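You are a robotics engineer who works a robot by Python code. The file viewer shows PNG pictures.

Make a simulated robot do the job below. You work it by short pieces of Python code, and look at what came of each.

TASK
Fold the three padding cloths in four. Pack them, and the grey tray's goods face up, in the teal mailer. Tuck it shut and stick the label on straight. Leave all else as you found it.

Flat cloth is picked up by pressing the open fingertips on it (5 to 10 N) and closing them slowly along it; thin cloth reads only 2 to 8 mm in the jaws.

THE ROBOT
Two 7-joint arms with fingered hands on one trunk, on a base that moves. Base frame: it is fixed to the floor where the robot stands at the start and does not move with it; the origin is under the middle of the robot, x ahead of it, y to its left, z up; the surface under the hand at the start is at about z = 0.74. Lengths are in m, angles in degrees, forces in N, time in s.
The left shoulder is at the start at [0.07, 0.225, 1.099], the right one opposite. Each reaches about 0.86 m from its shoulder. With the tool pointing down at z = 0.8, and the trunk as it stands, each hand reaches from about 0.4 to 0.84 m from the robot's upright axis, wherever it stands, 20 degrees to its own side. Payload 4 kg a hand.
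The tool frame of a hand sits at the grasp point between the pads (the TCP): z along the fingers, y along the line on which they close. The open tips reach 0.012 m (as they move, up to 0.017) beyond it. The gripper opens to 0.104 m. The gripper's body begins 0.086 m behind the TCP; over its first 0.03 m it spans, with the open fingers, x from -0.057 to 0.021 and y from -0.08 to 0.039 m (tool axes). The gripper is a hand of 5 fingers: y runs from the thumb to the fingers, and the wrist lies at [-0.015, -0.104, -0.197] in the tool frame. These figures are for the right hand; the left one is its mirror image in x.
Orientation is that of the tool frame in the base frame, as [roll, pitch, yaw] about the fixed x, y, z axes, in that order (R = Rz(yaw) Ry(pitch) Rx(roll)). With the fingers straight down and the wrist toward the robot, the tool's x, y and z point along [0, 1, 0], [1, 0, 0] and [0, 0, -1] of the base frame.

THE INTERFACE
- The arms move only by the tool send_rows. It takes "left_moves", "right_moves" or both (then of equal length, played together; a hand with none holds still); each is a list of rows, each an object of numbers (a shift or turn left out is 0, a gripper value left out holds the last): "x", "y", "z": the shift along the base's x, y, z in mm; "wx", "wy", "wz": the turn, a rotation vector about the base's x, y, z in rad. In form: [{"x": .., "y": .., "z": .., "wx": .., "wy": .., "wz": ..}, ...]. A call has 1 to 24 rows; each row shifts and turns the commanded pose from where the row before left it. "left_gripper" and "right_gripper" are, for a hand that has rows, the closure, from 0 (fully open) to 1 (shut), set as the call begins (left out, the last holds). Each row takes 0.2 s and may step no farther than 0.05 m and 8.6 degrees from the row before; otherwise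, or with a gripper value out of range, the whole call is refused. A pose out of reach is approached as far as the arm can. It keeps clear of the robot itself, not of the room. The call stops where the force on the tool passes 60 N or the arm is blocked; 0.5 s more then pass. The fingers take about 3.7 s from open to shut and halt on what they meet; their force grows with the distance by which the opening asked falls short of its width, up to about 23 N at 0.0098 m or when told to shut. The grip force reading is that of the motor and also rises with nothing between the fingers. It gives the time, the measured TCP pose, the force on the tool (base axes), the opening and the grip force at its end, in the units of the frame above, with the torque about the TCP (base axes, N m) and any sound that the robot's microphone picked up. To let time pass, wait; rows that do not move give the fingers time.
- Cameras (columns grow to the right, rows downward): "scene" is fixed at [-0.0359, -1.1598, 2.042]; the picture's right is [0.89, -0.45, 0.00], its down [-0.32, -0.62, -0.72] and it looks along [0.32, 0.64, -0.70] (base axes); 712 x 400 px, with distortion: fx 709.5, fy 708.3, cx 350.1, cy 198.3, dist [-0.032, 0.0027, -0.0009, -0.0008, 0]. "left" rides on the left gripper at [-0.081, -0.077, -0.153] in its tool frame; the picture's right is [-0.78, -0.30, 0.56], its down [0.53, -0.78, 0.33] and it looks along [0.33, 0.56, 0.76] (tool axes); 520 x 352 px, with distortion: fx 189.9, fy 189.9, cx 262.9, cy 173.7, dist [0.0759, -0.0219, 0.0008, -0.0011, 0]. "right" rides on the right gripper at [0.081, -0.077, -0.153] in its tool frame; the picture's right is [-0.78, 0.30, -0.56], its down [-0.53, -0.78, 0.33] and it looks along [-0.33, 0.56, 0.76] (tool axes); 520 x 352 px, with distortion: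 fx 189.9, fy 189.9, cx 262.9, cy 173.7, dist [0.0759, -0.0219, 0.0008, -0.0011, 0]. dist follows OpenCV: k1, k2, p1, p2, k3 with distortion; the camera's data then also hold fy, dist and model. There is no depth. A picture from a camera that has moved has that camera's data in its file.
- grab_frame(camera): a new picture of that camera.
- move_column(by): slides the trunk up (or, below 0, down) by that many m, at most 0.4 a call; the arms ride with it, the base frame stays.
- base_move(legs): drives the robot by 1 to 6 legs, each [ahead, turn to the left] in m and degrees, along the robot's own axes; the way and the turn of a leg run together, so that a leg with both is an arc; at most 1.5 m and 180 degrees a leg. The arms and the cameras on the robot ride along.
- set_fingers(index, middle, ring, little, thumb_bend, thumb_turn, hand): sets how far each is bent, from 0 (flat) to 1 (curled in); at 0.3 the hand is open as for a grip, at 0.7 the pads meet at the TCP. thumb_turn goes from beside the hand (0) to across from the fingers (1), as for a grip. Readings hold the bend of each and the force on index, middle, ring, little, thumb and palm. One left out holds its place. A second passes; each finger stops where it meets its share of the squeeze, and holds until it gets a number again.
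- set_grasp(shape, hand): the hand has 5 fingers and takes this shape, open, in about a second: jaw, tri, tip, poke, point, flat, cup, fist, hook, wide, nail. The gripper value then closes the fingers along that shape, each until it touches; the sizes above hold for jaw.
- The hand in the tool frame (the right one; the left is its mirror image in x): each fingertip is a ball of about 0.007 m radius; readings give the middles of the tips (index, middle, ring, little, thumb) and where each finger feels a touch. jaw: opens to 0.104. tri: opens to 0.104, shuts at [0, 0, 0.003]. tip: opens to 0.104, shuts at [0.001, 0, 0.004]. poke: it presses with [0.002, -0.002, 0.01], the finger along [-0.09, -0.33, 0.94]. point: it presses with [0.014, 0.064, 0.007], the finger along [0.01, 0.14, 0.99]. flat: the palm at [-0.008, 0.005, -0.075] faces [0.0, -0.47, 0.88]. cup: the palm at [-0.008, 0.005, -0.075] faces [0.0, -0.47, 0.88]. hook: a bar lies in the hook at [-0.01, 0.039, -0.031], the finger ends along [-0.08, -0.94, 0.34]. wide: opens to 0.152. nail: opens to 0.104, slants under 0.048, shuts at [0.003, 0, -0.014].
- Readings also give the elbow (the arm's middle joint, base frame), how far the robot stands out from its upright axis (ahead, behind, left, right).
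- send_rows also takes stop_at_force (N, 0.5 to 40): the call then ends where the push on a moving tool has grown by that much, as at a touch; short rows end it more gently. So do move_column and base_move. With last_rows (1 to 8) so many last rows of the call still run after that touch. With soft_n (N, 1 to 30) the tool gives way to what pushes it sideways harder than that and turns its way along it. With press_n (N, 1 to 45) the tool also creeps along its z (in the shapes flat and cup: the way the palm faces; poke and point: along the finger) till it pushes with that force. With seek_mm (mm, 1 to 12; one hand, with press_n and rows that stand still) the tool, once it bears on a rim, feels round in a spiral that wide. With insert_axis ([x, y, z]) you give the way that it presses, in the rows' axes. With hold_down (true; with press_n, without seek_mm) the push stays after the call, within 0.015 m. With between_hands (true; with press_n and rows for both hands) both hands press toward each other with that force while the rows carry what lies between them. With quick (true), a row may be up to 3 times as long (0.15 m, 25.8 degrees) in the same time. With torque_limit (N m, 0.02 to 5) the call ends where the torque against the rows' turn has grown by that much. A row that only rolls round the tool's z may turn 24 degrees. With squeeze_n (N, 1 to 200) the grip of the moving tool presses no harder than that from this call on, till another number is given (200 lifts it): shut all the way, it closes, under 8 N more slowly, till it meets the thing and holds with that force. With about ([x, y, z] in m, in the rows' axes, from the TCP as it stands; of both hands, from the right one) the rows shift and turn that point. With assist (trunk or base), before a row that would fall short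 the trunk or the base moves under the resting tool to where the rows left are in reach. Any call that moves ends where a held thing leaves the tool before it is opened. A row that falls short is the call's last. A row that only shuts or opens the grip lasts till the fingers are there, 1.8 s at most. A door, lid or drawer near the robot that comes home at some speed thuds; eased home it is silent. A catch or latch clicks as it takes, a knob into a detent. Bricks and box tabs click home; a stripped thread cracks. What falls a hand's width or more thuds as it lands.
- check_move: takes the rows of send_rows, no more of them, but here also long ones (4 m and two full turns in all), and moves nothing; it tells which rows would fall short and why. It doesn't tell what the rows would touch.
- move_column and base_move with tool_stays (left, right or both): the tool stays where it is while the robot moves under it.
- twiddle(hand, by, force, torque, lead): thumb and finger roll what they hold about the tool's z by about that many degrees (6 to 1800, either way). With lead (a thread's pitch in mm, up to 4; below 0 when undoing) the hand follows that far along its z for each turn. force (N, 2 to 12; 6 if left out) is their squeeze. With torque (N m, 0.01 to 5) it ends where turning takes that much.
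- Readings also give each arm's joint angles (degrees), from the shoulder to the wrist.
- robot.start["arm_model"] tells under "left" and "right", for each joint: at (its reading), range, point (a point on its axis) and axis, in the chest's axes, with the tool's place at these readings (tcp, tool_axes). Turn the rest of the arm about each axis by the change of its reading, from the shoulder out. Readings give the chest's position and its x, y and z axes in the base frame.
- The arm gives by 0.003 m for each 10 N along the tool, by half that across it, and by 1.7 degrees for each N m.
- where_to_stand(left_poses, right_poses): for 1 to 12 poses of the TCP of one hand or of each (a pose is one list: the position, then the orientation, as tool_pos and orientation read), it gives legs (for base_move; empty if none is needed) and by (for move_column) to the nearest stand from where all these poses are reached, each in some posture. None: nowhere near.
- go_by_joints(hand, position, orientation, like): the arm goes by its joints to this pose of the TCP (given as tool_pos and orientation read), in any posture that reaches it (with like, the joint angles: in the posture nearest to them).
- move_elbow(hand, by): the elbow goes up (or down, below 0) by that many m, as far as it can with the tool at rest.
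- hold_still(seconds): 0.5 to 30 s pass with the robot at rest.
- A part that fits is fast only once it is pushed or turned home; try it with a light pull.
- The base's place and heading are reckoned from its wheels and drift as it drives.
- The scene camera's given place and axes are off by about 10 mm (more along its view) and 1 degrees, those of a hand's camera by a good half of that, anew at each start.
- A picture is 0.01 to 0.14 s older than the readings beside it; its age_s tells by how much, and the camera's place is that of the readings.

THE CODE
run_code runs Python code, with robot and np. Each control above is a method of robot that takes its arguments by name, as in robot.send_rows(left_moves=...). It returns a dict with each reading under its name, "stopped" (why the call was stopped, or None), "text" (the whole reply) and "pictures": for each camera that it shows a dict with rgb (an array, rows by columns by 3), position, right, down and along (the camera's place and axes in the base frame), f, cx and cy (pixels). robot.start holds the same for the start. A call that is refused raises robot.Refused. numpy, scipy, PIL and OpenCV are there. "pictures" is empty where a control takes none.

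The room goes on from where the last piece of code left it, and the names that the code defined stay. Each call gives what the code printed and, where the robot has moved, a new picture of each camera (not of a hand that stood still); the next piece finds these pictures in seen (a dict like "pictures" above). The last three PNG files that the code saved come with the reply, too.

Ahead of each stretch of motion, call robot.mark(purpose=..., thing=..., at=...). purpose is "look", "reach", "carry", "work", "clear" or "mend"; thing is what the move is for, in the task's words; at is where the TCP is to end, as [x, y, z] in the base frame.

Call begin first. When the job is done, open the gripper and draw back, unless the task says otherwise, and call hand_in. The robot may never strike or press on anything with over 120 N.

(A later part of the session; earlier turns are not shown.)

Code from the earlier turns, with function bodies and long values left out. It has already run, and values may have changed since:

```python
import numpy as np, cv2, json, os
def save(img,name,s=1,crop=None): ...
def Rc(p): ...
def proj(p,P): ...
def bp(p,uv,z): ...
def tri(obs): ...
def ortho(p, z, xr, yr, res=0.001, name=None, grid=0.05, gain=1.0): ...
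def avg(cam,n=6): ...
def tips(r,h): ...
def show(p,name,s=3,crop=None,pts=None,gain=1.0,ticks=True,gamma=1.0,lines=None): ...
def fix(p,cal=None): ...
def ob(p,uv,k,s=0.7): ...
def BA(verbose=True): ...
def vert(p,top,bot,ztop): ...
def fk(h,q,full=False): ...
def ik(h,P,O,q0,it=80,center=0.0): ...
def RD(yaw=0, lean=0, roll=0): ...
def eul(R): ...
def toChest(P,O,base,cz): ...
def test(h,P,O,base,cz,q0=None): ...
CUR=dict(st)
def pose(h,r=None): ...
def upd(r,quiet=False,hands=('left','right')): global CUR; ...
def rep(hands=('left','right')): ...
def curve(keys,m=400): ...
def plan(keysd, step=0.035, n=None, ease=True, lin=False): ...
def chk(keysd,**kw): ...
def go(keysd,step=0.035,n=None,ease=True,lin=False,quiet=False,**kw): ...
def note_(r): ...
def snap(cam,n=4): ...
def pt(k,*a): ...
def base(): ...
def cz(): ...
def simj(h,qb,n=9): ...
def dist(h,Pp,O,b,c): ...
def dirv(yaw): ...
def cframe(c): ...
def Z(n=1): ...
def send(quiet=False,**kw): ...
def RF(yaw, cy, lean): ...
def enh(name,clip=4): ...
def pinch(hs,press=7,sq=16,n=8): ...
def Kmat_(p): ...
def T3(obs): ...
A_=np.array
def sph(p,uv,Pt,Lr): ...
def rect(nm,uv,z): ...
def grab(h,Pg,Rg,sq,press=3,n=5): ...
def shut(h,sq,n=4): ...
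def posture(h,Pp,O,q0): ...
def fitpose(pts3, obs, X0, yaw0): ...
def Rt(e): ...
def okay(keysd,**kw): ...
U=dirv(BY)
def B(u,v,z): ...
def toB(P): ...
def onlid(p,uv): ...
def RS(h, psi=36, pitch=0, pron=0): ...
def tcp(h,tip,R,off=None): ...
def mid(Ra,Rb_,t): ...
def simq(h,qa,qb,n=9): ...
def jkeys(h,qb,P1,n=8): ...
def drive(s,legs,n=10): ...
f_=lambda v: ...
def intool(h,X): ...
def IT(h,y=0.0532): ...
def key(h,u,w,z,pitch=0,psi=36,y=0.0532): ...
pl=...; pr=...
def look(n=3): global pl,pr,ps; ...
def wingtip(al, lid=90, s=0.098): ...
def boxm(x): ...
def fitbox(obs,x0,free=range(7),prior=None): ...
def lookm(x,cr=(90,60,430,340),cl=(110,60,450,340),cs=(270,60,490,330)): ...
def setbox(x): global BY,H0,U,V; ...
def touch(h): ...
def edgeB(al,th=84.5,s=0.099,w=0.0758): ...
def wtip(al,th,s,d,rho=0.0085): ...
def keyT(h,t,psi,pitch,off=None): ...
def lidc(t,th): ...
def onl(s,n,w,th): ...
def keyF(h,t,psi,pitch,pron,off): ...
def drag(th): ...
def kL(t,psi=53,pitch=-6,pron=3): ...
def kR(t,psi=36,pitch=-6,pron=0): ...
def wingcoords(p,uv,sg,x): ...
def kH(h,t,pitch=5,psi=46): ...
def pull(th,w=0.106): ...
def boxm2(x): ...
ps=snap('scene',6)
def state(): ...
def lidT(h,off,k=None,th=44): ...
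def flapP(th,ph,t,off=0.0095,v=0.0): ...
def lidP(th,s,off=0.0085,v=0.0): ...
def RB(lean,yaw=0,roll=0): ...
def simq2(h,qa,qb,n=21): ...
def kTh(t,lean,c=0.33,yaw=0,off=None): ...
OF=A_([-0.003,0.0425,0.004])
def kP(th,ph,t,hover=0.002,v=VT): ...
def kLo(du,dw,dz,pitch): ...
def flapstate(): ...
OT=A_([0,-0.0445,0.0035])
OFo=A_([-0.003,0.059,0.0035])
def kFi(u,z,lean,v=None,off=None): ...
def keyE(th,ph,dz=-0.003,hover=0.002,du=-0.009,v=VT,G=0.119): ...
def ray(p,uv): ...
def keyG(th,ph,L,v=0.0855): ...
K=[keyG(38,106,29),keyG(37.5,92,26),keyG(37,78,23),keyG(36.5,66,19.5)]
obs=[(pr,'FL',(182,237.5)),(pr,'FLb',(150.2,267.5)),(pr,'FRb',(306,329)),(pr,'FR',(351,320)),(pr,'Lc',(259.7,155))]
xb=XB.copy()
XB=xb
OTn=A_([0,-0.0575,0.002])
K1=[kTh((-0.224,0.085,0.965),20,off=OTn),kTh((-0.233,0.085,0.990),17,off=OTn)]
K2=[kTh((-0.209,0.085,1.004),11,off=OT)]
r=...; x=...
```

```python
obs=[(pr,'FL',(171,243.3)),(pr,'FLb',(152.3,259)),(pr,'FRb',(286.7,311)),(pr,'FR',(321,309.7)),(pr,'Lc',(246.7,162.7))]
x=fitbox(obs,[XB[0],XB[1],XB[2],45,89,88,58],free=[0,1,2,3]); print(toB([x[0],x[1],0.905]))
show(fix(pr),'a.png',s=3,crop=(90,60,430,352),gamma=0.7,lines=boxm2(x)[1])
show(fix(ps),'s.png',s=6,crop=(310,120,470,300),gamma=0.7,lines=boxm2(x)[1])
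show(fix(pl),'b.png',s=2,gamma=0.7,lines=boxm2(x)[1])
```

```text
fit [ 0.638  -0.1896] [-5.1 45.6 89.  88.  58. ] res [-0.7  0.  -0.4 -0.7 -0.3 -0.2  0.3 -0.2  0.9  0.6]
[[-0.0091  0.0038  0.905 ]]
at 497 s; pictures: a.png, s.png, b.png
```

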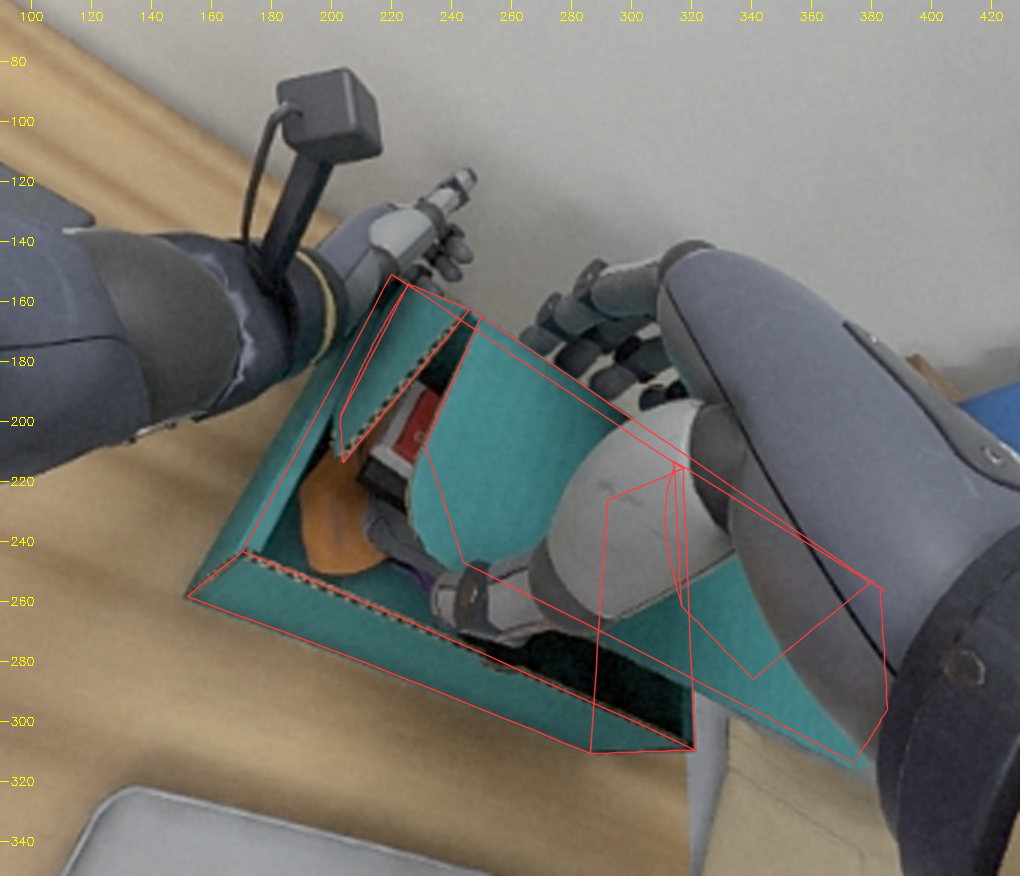

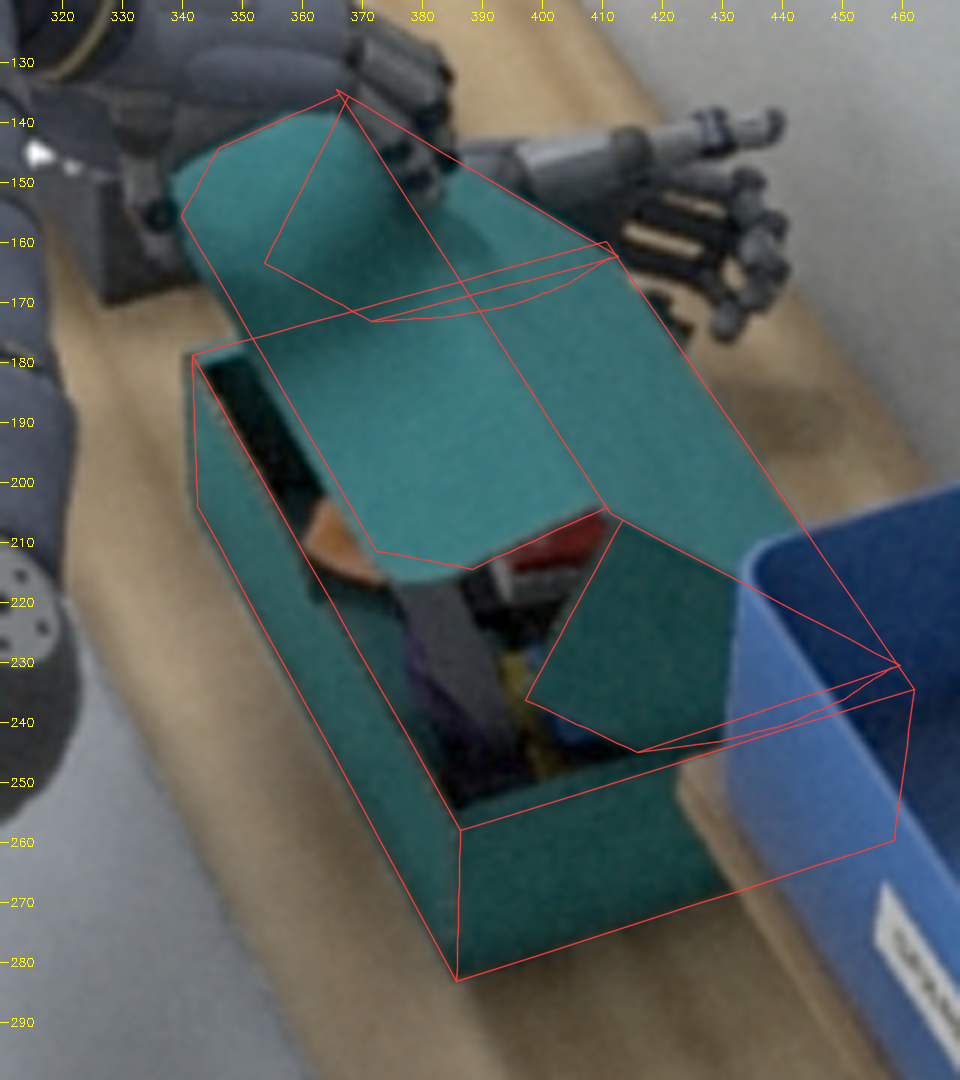

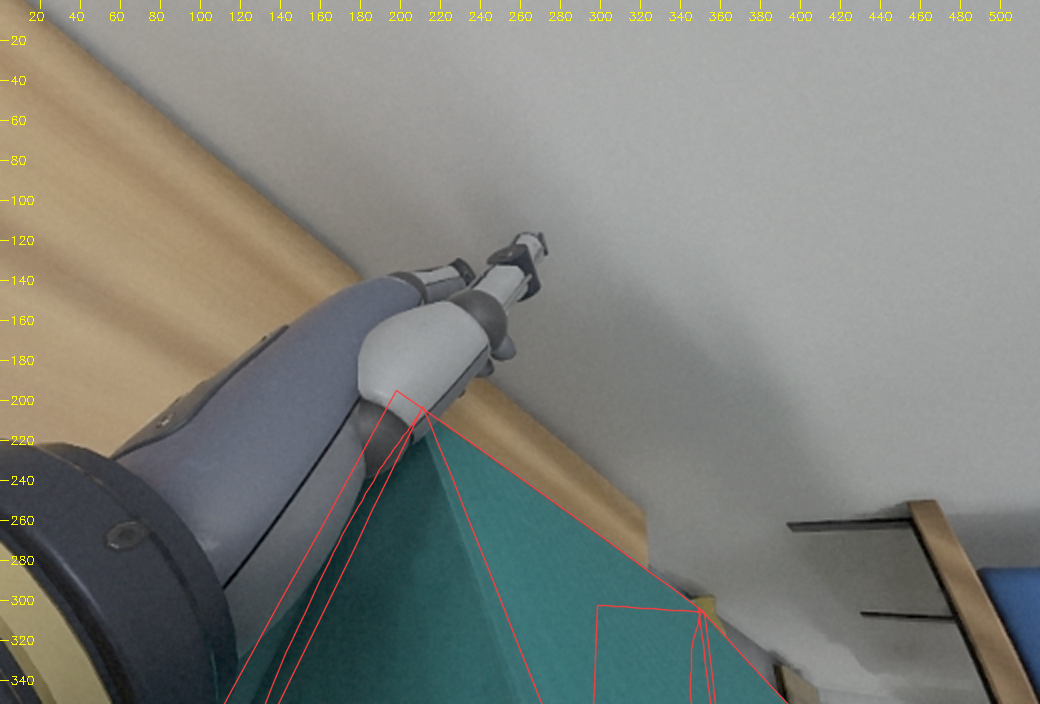

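```python
XB=x.copy(); setbox(XB); state()
OF5=A_([-0.003,0.0565,0.0037])
def kL(th,s,L,off,v=0.079,n=0.0075): 
    R=RB(L); return (B(*onl(s,-n,v,th))-R@off,R)
K=[kL(40,0.160,10.5,A_([-0.003,0.050,0.004])),kL(35,0.156,9.5,OF5),kL(30,0.155,9,OF5)]
kl=kH('left',(0.005,0.111,0.862),18,66); print(kl[0]-pose('left')[0])
for k in K: print(toB(k[0]+k[1]@A_([0,-0.057,0.002])))
if okay({'right':K,'left':[kl]},n=8,ease=False):
    robot.mark(purpose='work',thing='mailer lid',at=K[-1][0].round(3).tolist())
    r=go({'right':K,'left':[kl]},n=8,ease=False,right_gripper=0.05)
    state(); print(CUR['right_fingertips']); look()
    x=XB.copy(); x[3]=30; x[6]=58
    show(fix(pr),'a.png',s=3,crop=(90,60,430,352),gamma=0.7,lines=boxm2(x)[1])
```

```text
left ff [0.1, 0.0, 0.0, 0.1, 0.0, 0.0] bend [0.59, 0.53, 0.57, 0.68, 0.77, 0.14] touch [None, None, None, None, None] 
   tips [[0.048, 0.1, 0.909], [0.049, 0.095, 0.891], [0.037, 0.098, 0.876], [0.016, 0.108, 0.864], [0.065, 0.128, 0.948]]
right ff [10.7, 6.3, 3.9, 0.1, 22.1, 0.1] bend [0.41, 0.4, 0.42, 0.46, 0.4, 0.99] touch [[-0.1144, 0.0916, 1.0216], [-0.1139, 0.075, 1.0223], [-0.1168, 0.0595, 1.0254], None, [-0.1981, 0.0892, 1.0109]] 
   tips [[-0.11, 0.092, 1.025], [-0.109, 0.075, 1.025], [-0.113, 0.059, 1.028], [-0.117, 0.045, 1.04], [-0.202, 0.087, 1.007]]
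[-0.01049648  0.00496023 -0.0006007 ]
[[-0.2233  0.082   0.9961]]
[[-0.2357  0.082   0.9836]]
[[-0.2429  0.082   0.9729]]
8 rows: every row is in reach

t 498.7 stopped None base [-0.0814, -0.1032, -7.9] cz 1.3304 {}
  right [0.4602, -0.0928, 0.9808] [171.7, 0.1, 84.5] F [1.4, -0.5, 0.5] w 0.0966 gf 0.2 ff [0.8, 0.3, 0.0, 0.1, 0.0, 0.0] q [52.7, 4.8, -78.6, 92.0, 8.6, -86.8, 76.3] el [0.219, -0.385, 1.133]
  left [0.6581, -0.1163, 0.9077] [-113.1, 71.9, 175.6] F [1.0, -0.3, 1.2] w 0.04 gf 0.0 ff [0.0, 0.0, 0.0, 0.1, 0.0, 0.1] q [49.4, 19.1, -83.7, 39.8, 61.7, 18.2, 105.8] el [0.277, 0.16, 1.125]
  >> right_touch: [[0.0059, 0.0519, 0.0077], -, -, -, -] | left joints allow a turn about the tool's z of: [20.0, -20.0] | right joints allow a turn about the tool's z of: [50.0, -160.0]
left ff [0.0, 0.0, 0.0, 0.1, 0.0, 0.1] bend [0.59, 0.53, 0.57, 0.68, 0.77, 0.14] touch [None, None, None, None, None] 
   tips [[0.038, 0.103, 0.908], [0.039, 0.098, 0.889], [0.027, 0.101, 0.874], [0.006, 0.111, 0.862], [0.055, 0.133, 0.946]]
right ff [0.8, 0.3, 0.0, 0.1, 0.0, 0.0] bend [0.32, 0.32, 0.32, 0.32, 0.34, 0.97] touch [[-0.1332, 0.0862, 0.9807], None, None, None, None] 
   tips [[-0.129, 0.087, 0.985], [-0.129, 0.07, 0.984], [-0.129, 0.053, 0.989], [-0.133, 0.037, 1.006], [-0.242, 0.08, 0.97]]
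[[0.0064, 0.0564, 0.004], [-0.0108, 0.0568, 0.0046], [-0.0277, 0.0574, 0.0001], [-0.043, 0.0558, -0.0174], [-0.0006, -0.0576, 0.0023]]
at 499 s; pictures: scene, right, left, b.png, s.png, a.png
```

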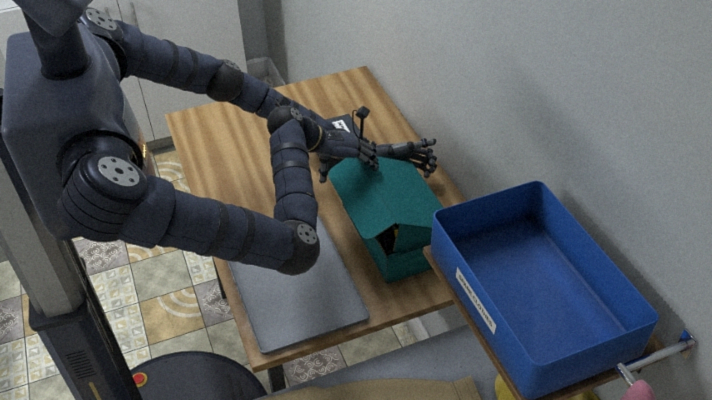

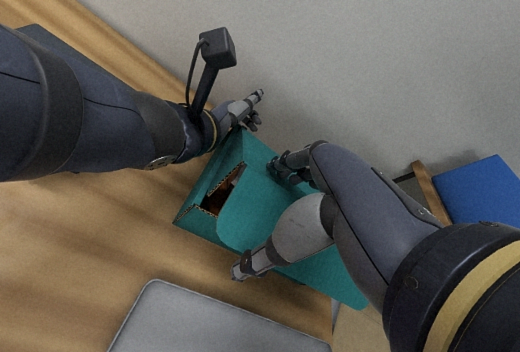

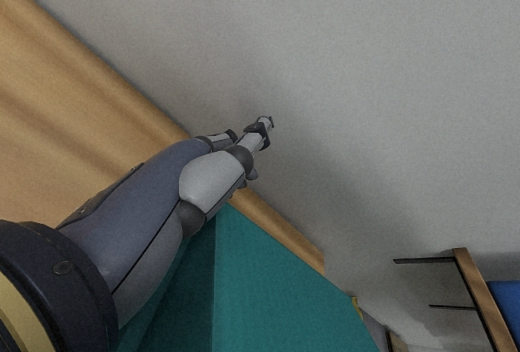

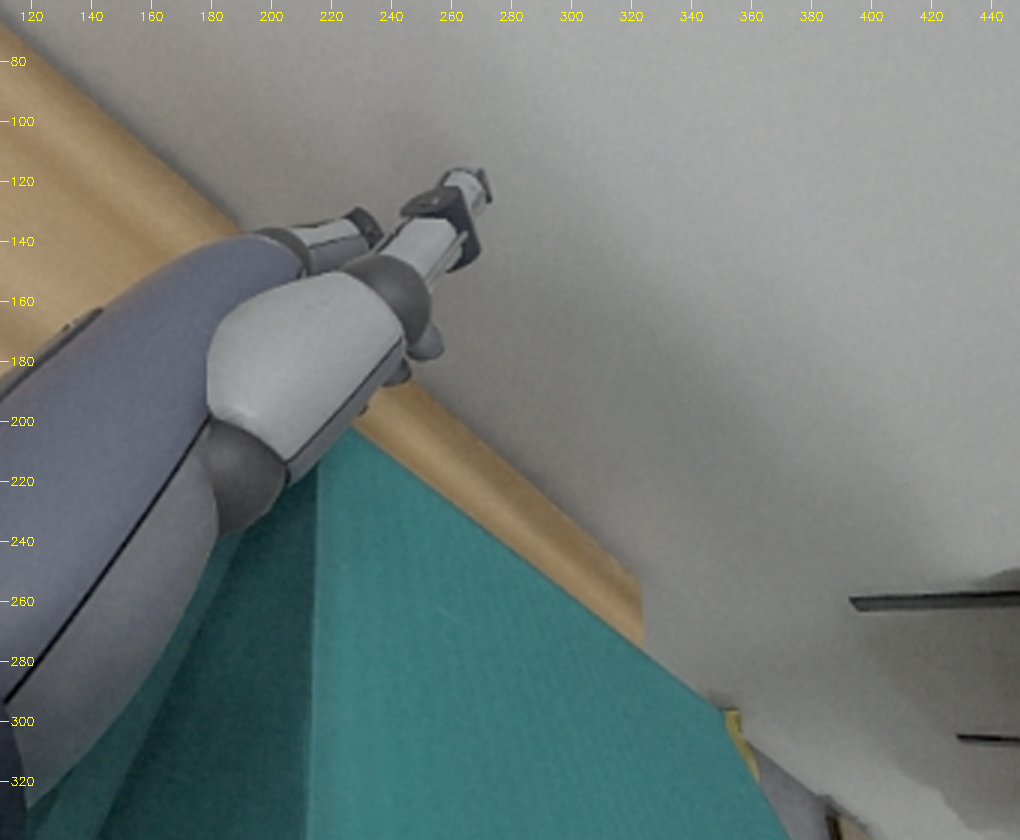

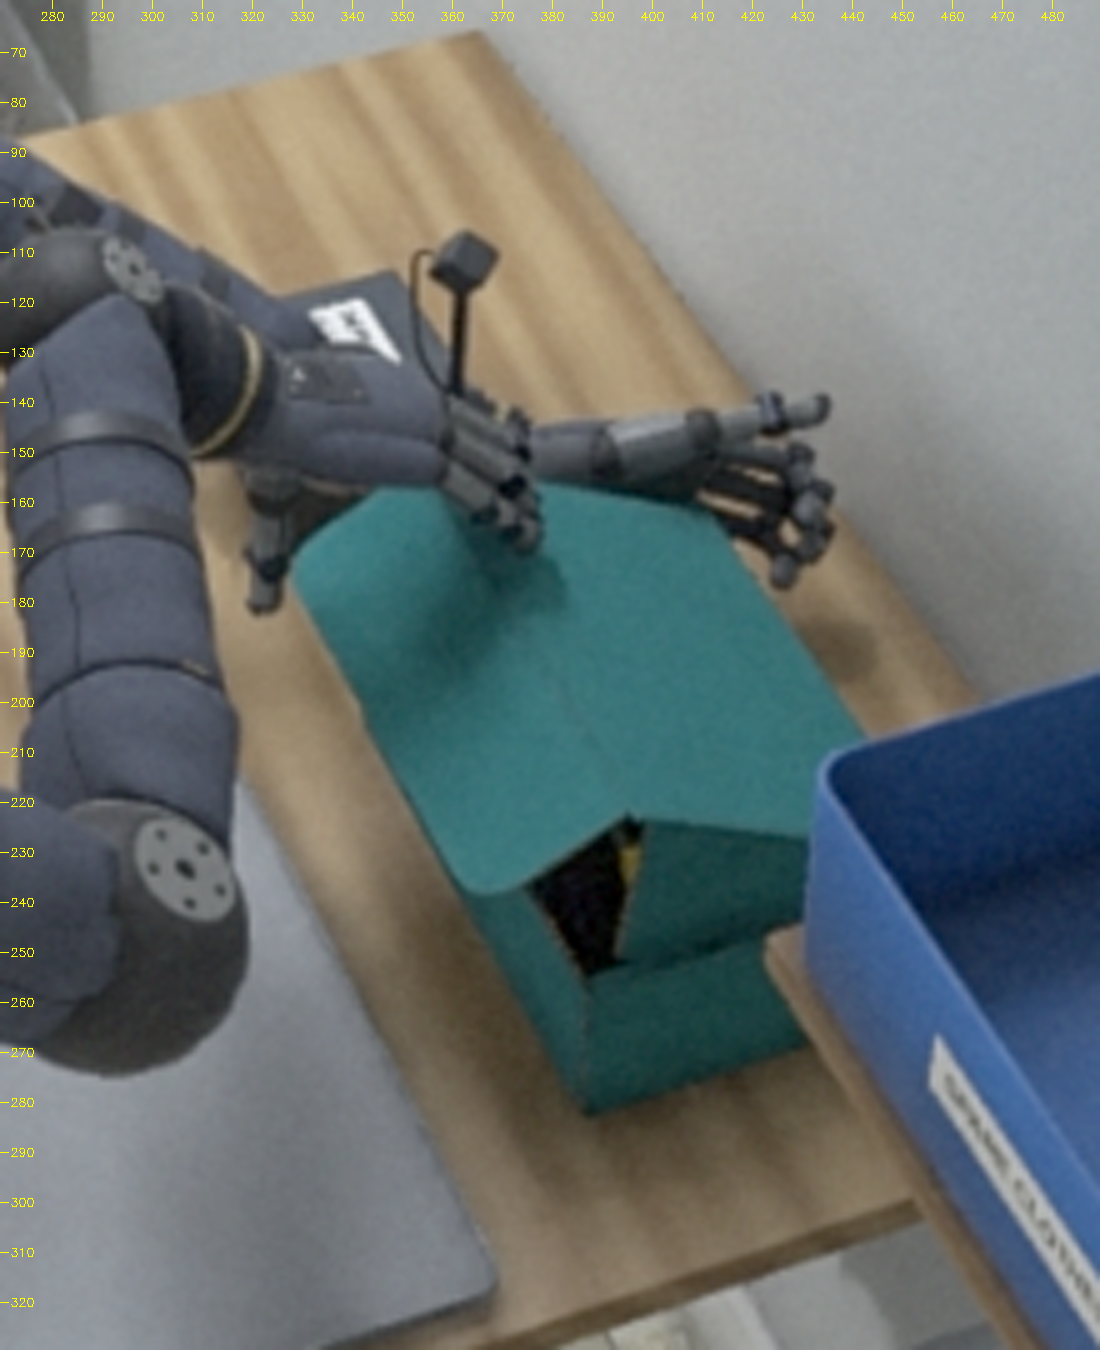

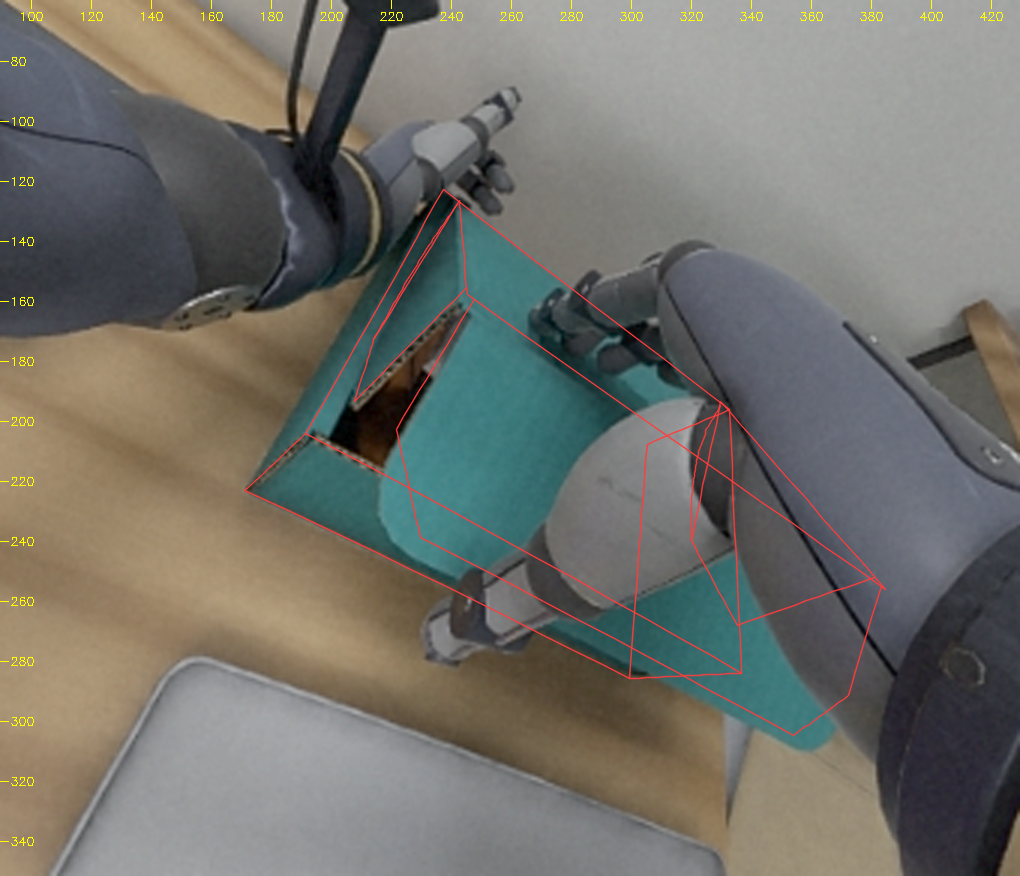

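```python
obs=[(pr,'FL',(193,204)),(pr,'FLb',(171.5,223)),(pr,'FRb',(299.5,285)),(pr,'Lc',(244.5,158))]
x=fitbox(obs,[XB[0],XB[1],XB[2],29,89,88,50],free=[0,1,2,3]); print(toB([x[0],x[1],0.905]))
Ls=[]
for ph in(40,45,50,55):
    Ls.append([B(*flapP(x[3],ph,0.079,0,v)) for v in(0.1,-0.1)])
show(fix(pr),'a.png',s=4,crop=(160,130,400,330),gamma=0.7,lines=Ls+boxm2(x)[1][:1])
for L in(5,3,1):
    okay({'right':[kL(29,0.155,L,OF5)]},n=3)
print(robot.start['arm_model']['right'].keys() if isinstance(robot.start['arm_model']['right'],dict) else None)
```

```text
fit [ 0.6392 -0.1896] [-4.8 29.6 89.  88.  50. ] res [-0.9 -0.2  0.3 -0.2  0.2 -0.1  0.5  0.4]
[[1.10e-03 1.00e-04 9.05e-01]]
3 rows: every row is in reach

3 rows: every row is in reach

3 rows: every row is in reach

dict_keys(['at', 'range', 'point', 'axis', 'slides', 'tcp', 'tool_axes'])
at 499 s; pictures: scene, a.png
```

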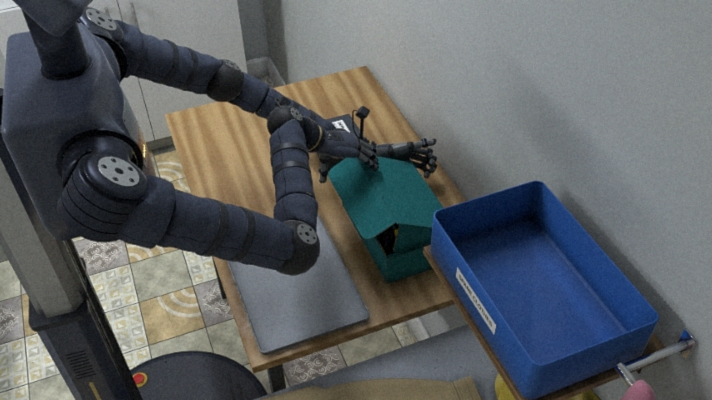

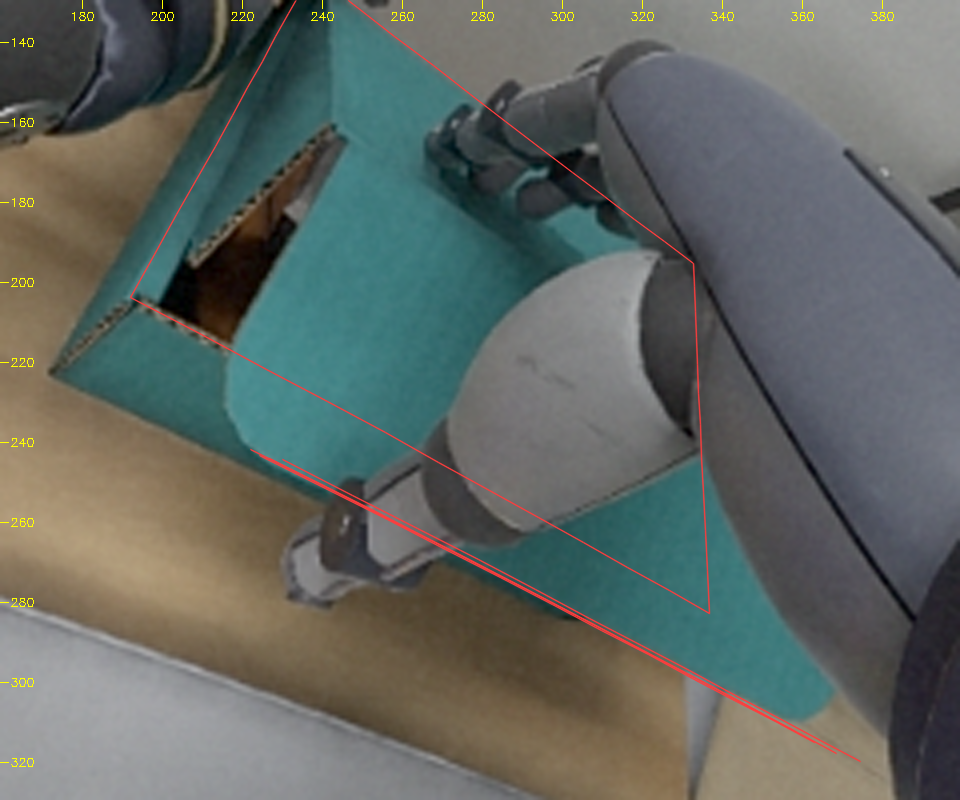

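```python
XB=x.copy(); setbox(XB)
k=kL(29.5,0.157,5.5,OF5)
robot.mark(purpose='reach',thing='mailer tuck flap',at=k[0].round(3).tolist())
r=go({'right':[k]},n=2,ease=False,quiet=True)
r=upd(robot.set_fingers(thumb_bend=0.53,hand='right'),True)
state(); print(CUR['right_fingertips']); look()
x=XB.copy(); x[3]=29; x[6]=54
show(fix(pr),'a.png',s=3,crop=(90,60,430,352),gamma=0.7,lines=boxm2(x)[1])
```

```text
left ff [0.1, 0.1, 0.0, 0.1, 0.0, 0.0] bend [0.59, 0.53, 0.57, 0.68, 0.77, 0.14] touch [None, None, None, None, None] 
   tips [[0.038, 0.103, 0.908], [0.039, 0.098, 0.889], [0.026, 0.101, 0.874], [0.005, 0.111, 0.862], [0.054, 0.132, 0.946]]
right ff [0.3, 0.1, 0.1, 0.1, 0.0, 0.0] bend [0.32, 0.32, 0.32, 0.32, 0.55, 0.97] touch [[-0.1371, 0.0876, 0.9837], None, None, None, None] 
   tips [[-0.133, 0.088, 0.988], [-0.132, 0.071, 0.987], [-0.132, 0.054, 0.992], [-0.135, 0.039, 1.009], [-0.221, 0.086, 0.981]]
[[0.0064, 0.0564, 0.004], [-0.0108, 0.0568, 0.0046], [-0.0277, 0.0574, 0.0001], [-0.043, 0.0558, -0.0174], [0.0042, -0.0317, 0.0026]]
at 501 s; pictures: scene, right, b.png, s.png, a.png
```

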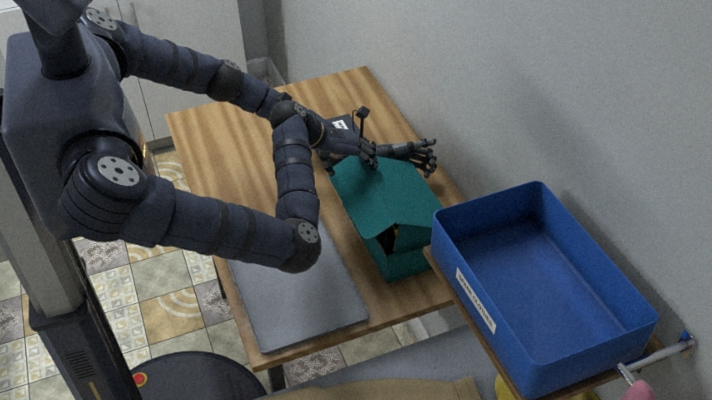

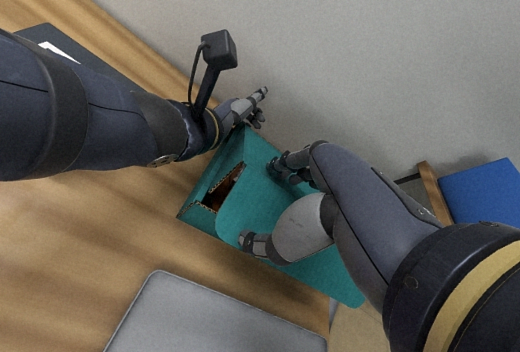

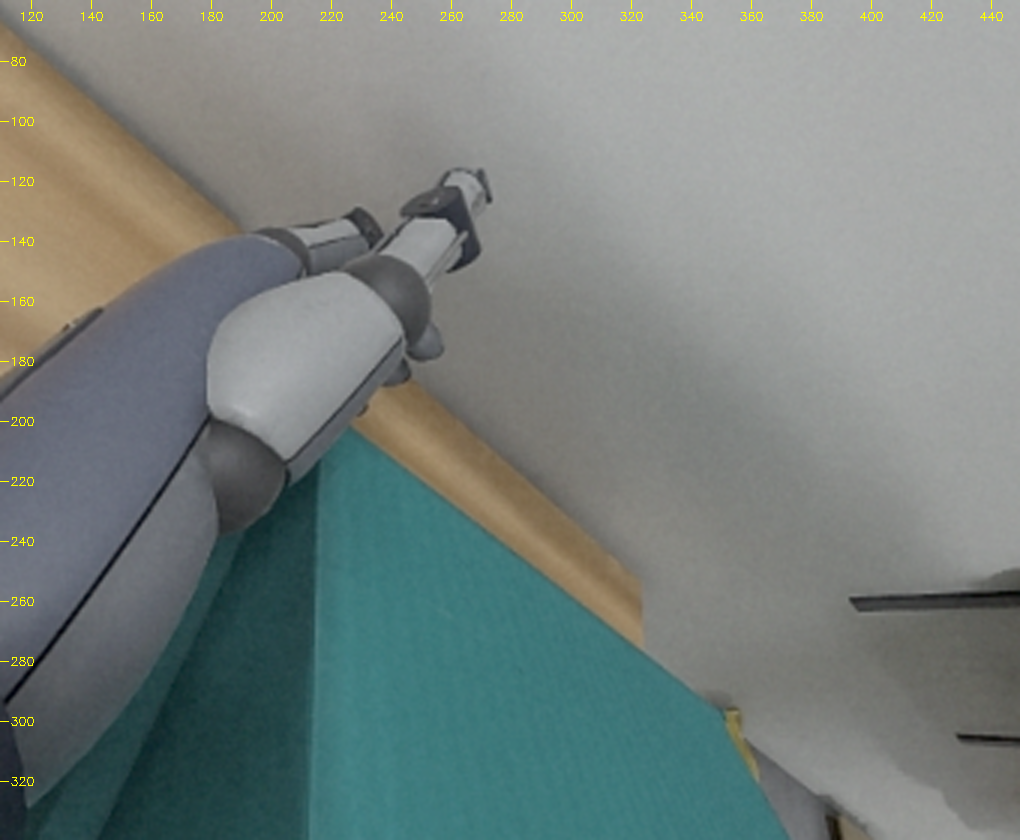

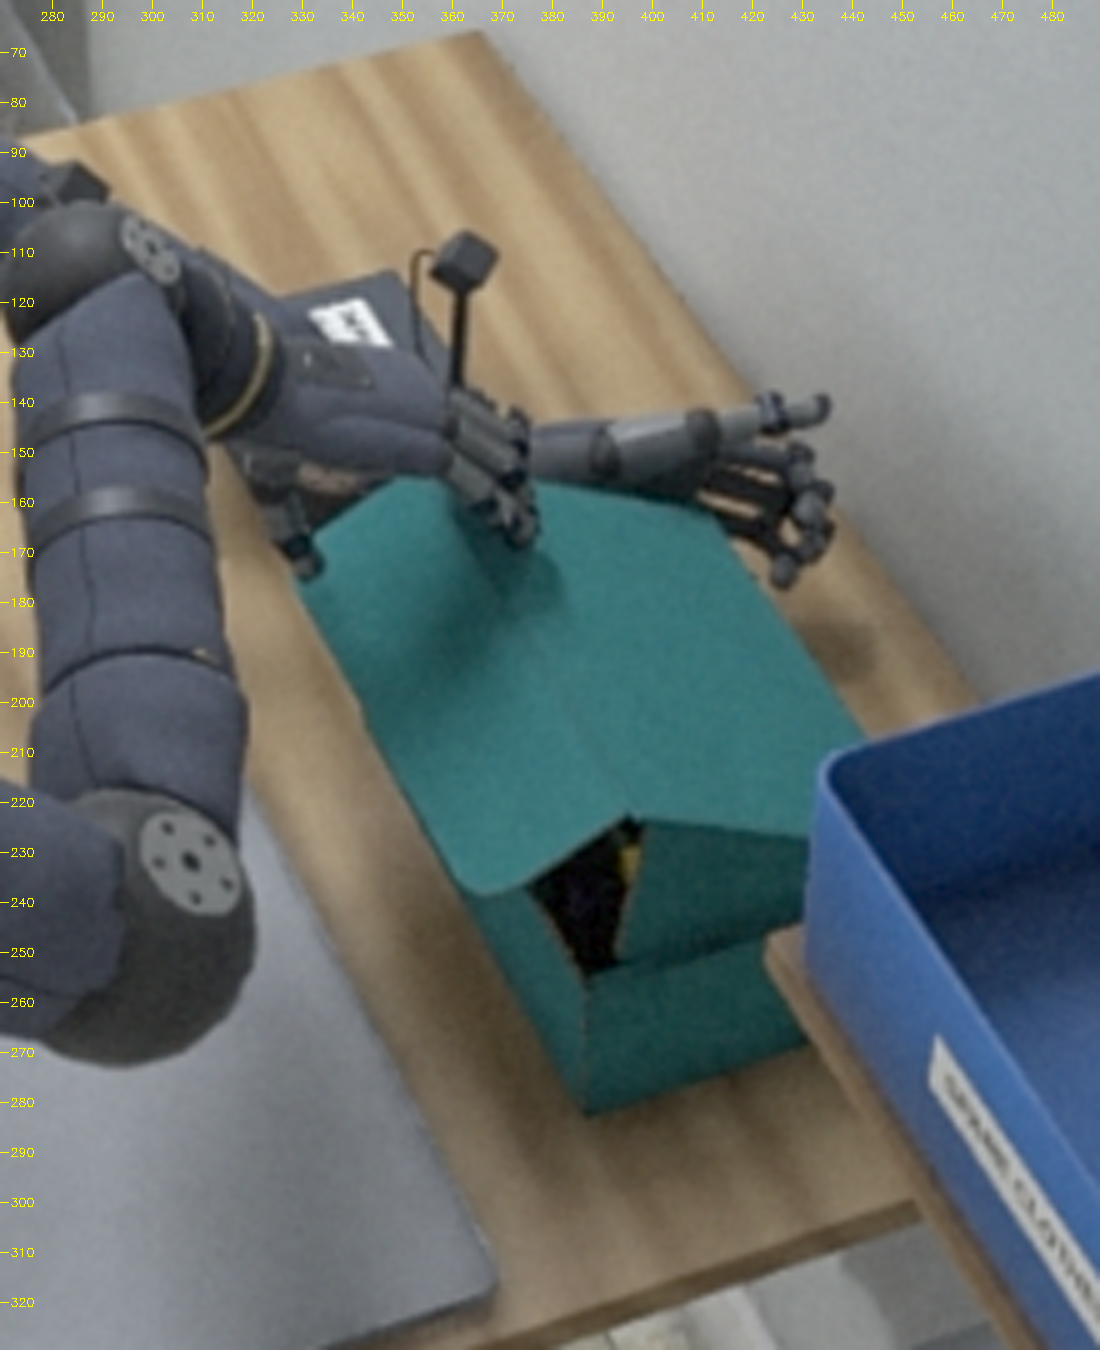

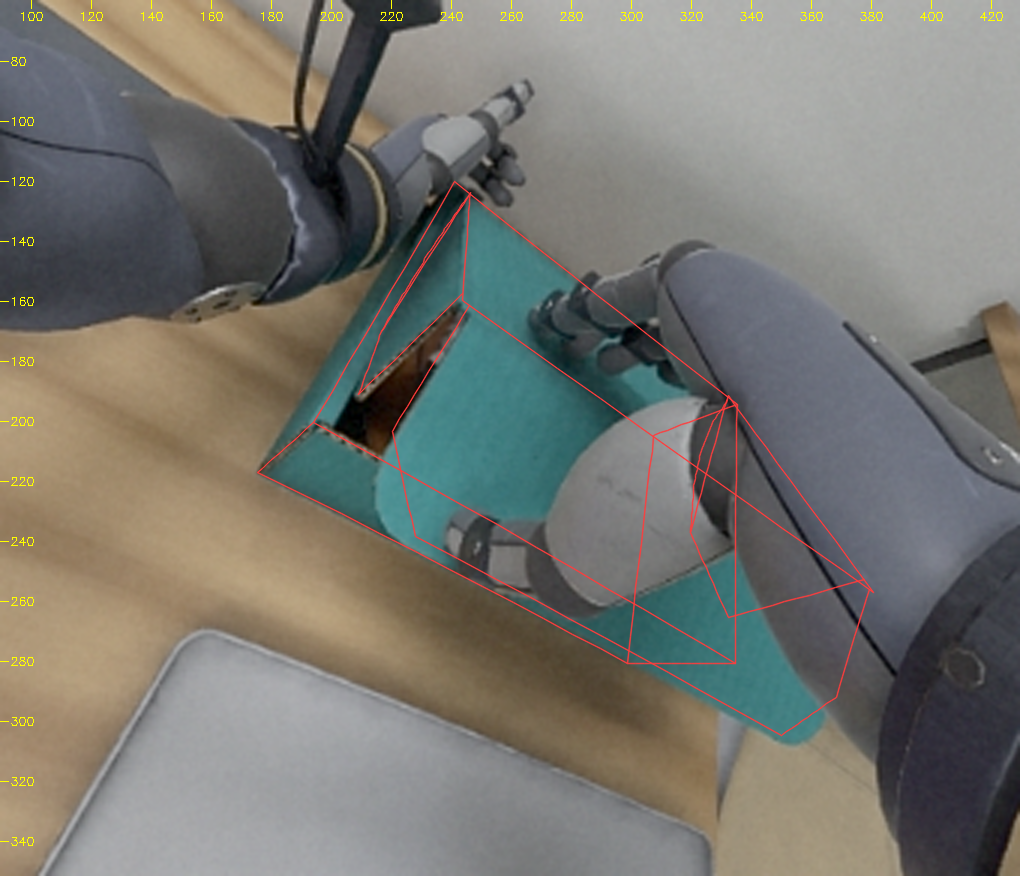

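```python
from scipy.optimize import brentq
OT=A_([0.0042,-0.0317,0.0026]); OF=A_([-0.002,0.0566,0.0043])
def kQ(th,ph,t,hover=0.001,v=0.087,off=0.0085,vb=True):
    T=flapP(th,ph,t,off,v)
    def f(L):
        k=kTh(T,L,off=OT); return -lidc(toB(k[0]+k[1]@OF)[0],th)[1]-0.0075-hover
    L=brentq(f,-10,50); k=kTh(T,L,off=OT)
    if vb: print(th,ph,t,'L',round(L,1),'ball',T.round(4),'edge',flapP(th,ph,0.079,0).round(4),'s',round(lidc(toB(k[0]+k[1]@OF)[0],th)[0],3))
    return k
K=[kQ(29.5,52,0.060,0.001),kQ(30,63,0.059,0.002),kQ(31,74,0.058,0.002),kQ(32,84,0.058,0.002),kQ(32.5,93,0.058,0.002)]
if okay({'right':K},step=0.007):
    robot.mark(purpose='work',thing='mailer tuck flap',at=K[-1][0].round(3).tolist())
    r=go({'right':K},step=0.007,stop_at_force=10)
    state(); print(CUR['right_fingertips']); look()
    x=XB.copy(); x[3]=32.5; x[6]=93
    show(fix(pr),'a.png',s=3,crop=(90,60,430,352),gamma=0.7,lines=boxm2(x)[1])
```

```text
29.5 52 0.06 L 6.5 ball [-0.2101  0.087   0.9756] edge [-0.2244  0.      0.9604] s 0.145
30 63 0.059 L 12.4 ball [-0.2048  0.087   0.967 ] edge [-0.2169  0.      0.949 ] s 0.142
31 74 0.058 L 15.5 ball [-0.1974  0.087   0.9613] edge [-0.2069  0.      0.9407] s 0.136
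32 84 0.058 L 17.8 ball [-0.19    0.087   0.9567] edge [-0.1962  0.      0.935 ] s 0.13
32.5 93 0.058 L 18.8 ball [-0.1827  0.087   0.9522] edge [-0.1857  0.      0.9297] s 0.123
13 rows: every row is in reach

t 503.7 stopped None base [-0.0814, -0.1032, -7.9] cz 1.3304 {}
  right [0.4921, -0.0935, 0.9653] [161.6, 0.0, 85.0] F [-0.7, 0.4, 0.0] w 0.071 gf 1.2 ff [0.0, 0.0, 0.1, 0.1, 2.1, 0.1] q [51.1, 4.6, -82.1, 86.9, -3.3, -79.1, 80.7] el [0.213, -0.382, 1.125]
  >> right_touch: [-, -, -, -, [0.0042, -0.0245, 0.0065]] | right joints allow a turn about the tool's z of: [50.0, -80.0]
left ff [0.0, 0.1, 0.0, 0.2, 0.0, 0.0] bend [0.59, 0.53, 0.57, 0.68, 0.77, 0.14] touch [None, None, None, None, None] 
   tips [[0.037, 0.103, 0.908], [0.038, 0.098, 0.889], [0.026, 0.101, 0.874], [0.005, 0.111, 0.862], [0.054, 0.132, 0.946]]
right ff [0.0, 0.0, 0.1, 0.1, 2.1, 0.1] bend [0.32, 0.32, 0.32, 0.32, 0.54, 0.98] touch [None, None, None, None, [-0.1759, 0.0876, 0.9514]] 
   tips [[-0.1, 0.09, 0.979], [-0.099, 0.072, 0.979], [-0.1, 0.055, 0.983], [-0.107, 0.04, 0.999], [-0.182, 0.087, 0.953]]
[[0.0064, 0.0564, 0.004], [-0.0108, 0.0568, 0.0046], [-0.0277, 0.0574, 0.0001], [-0.043, 0.0558, -0.0174], [0.0034, -0.0294, 0.0031]]
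at 504 s; pictures: scene, right, b.png, s.png, a.png
```

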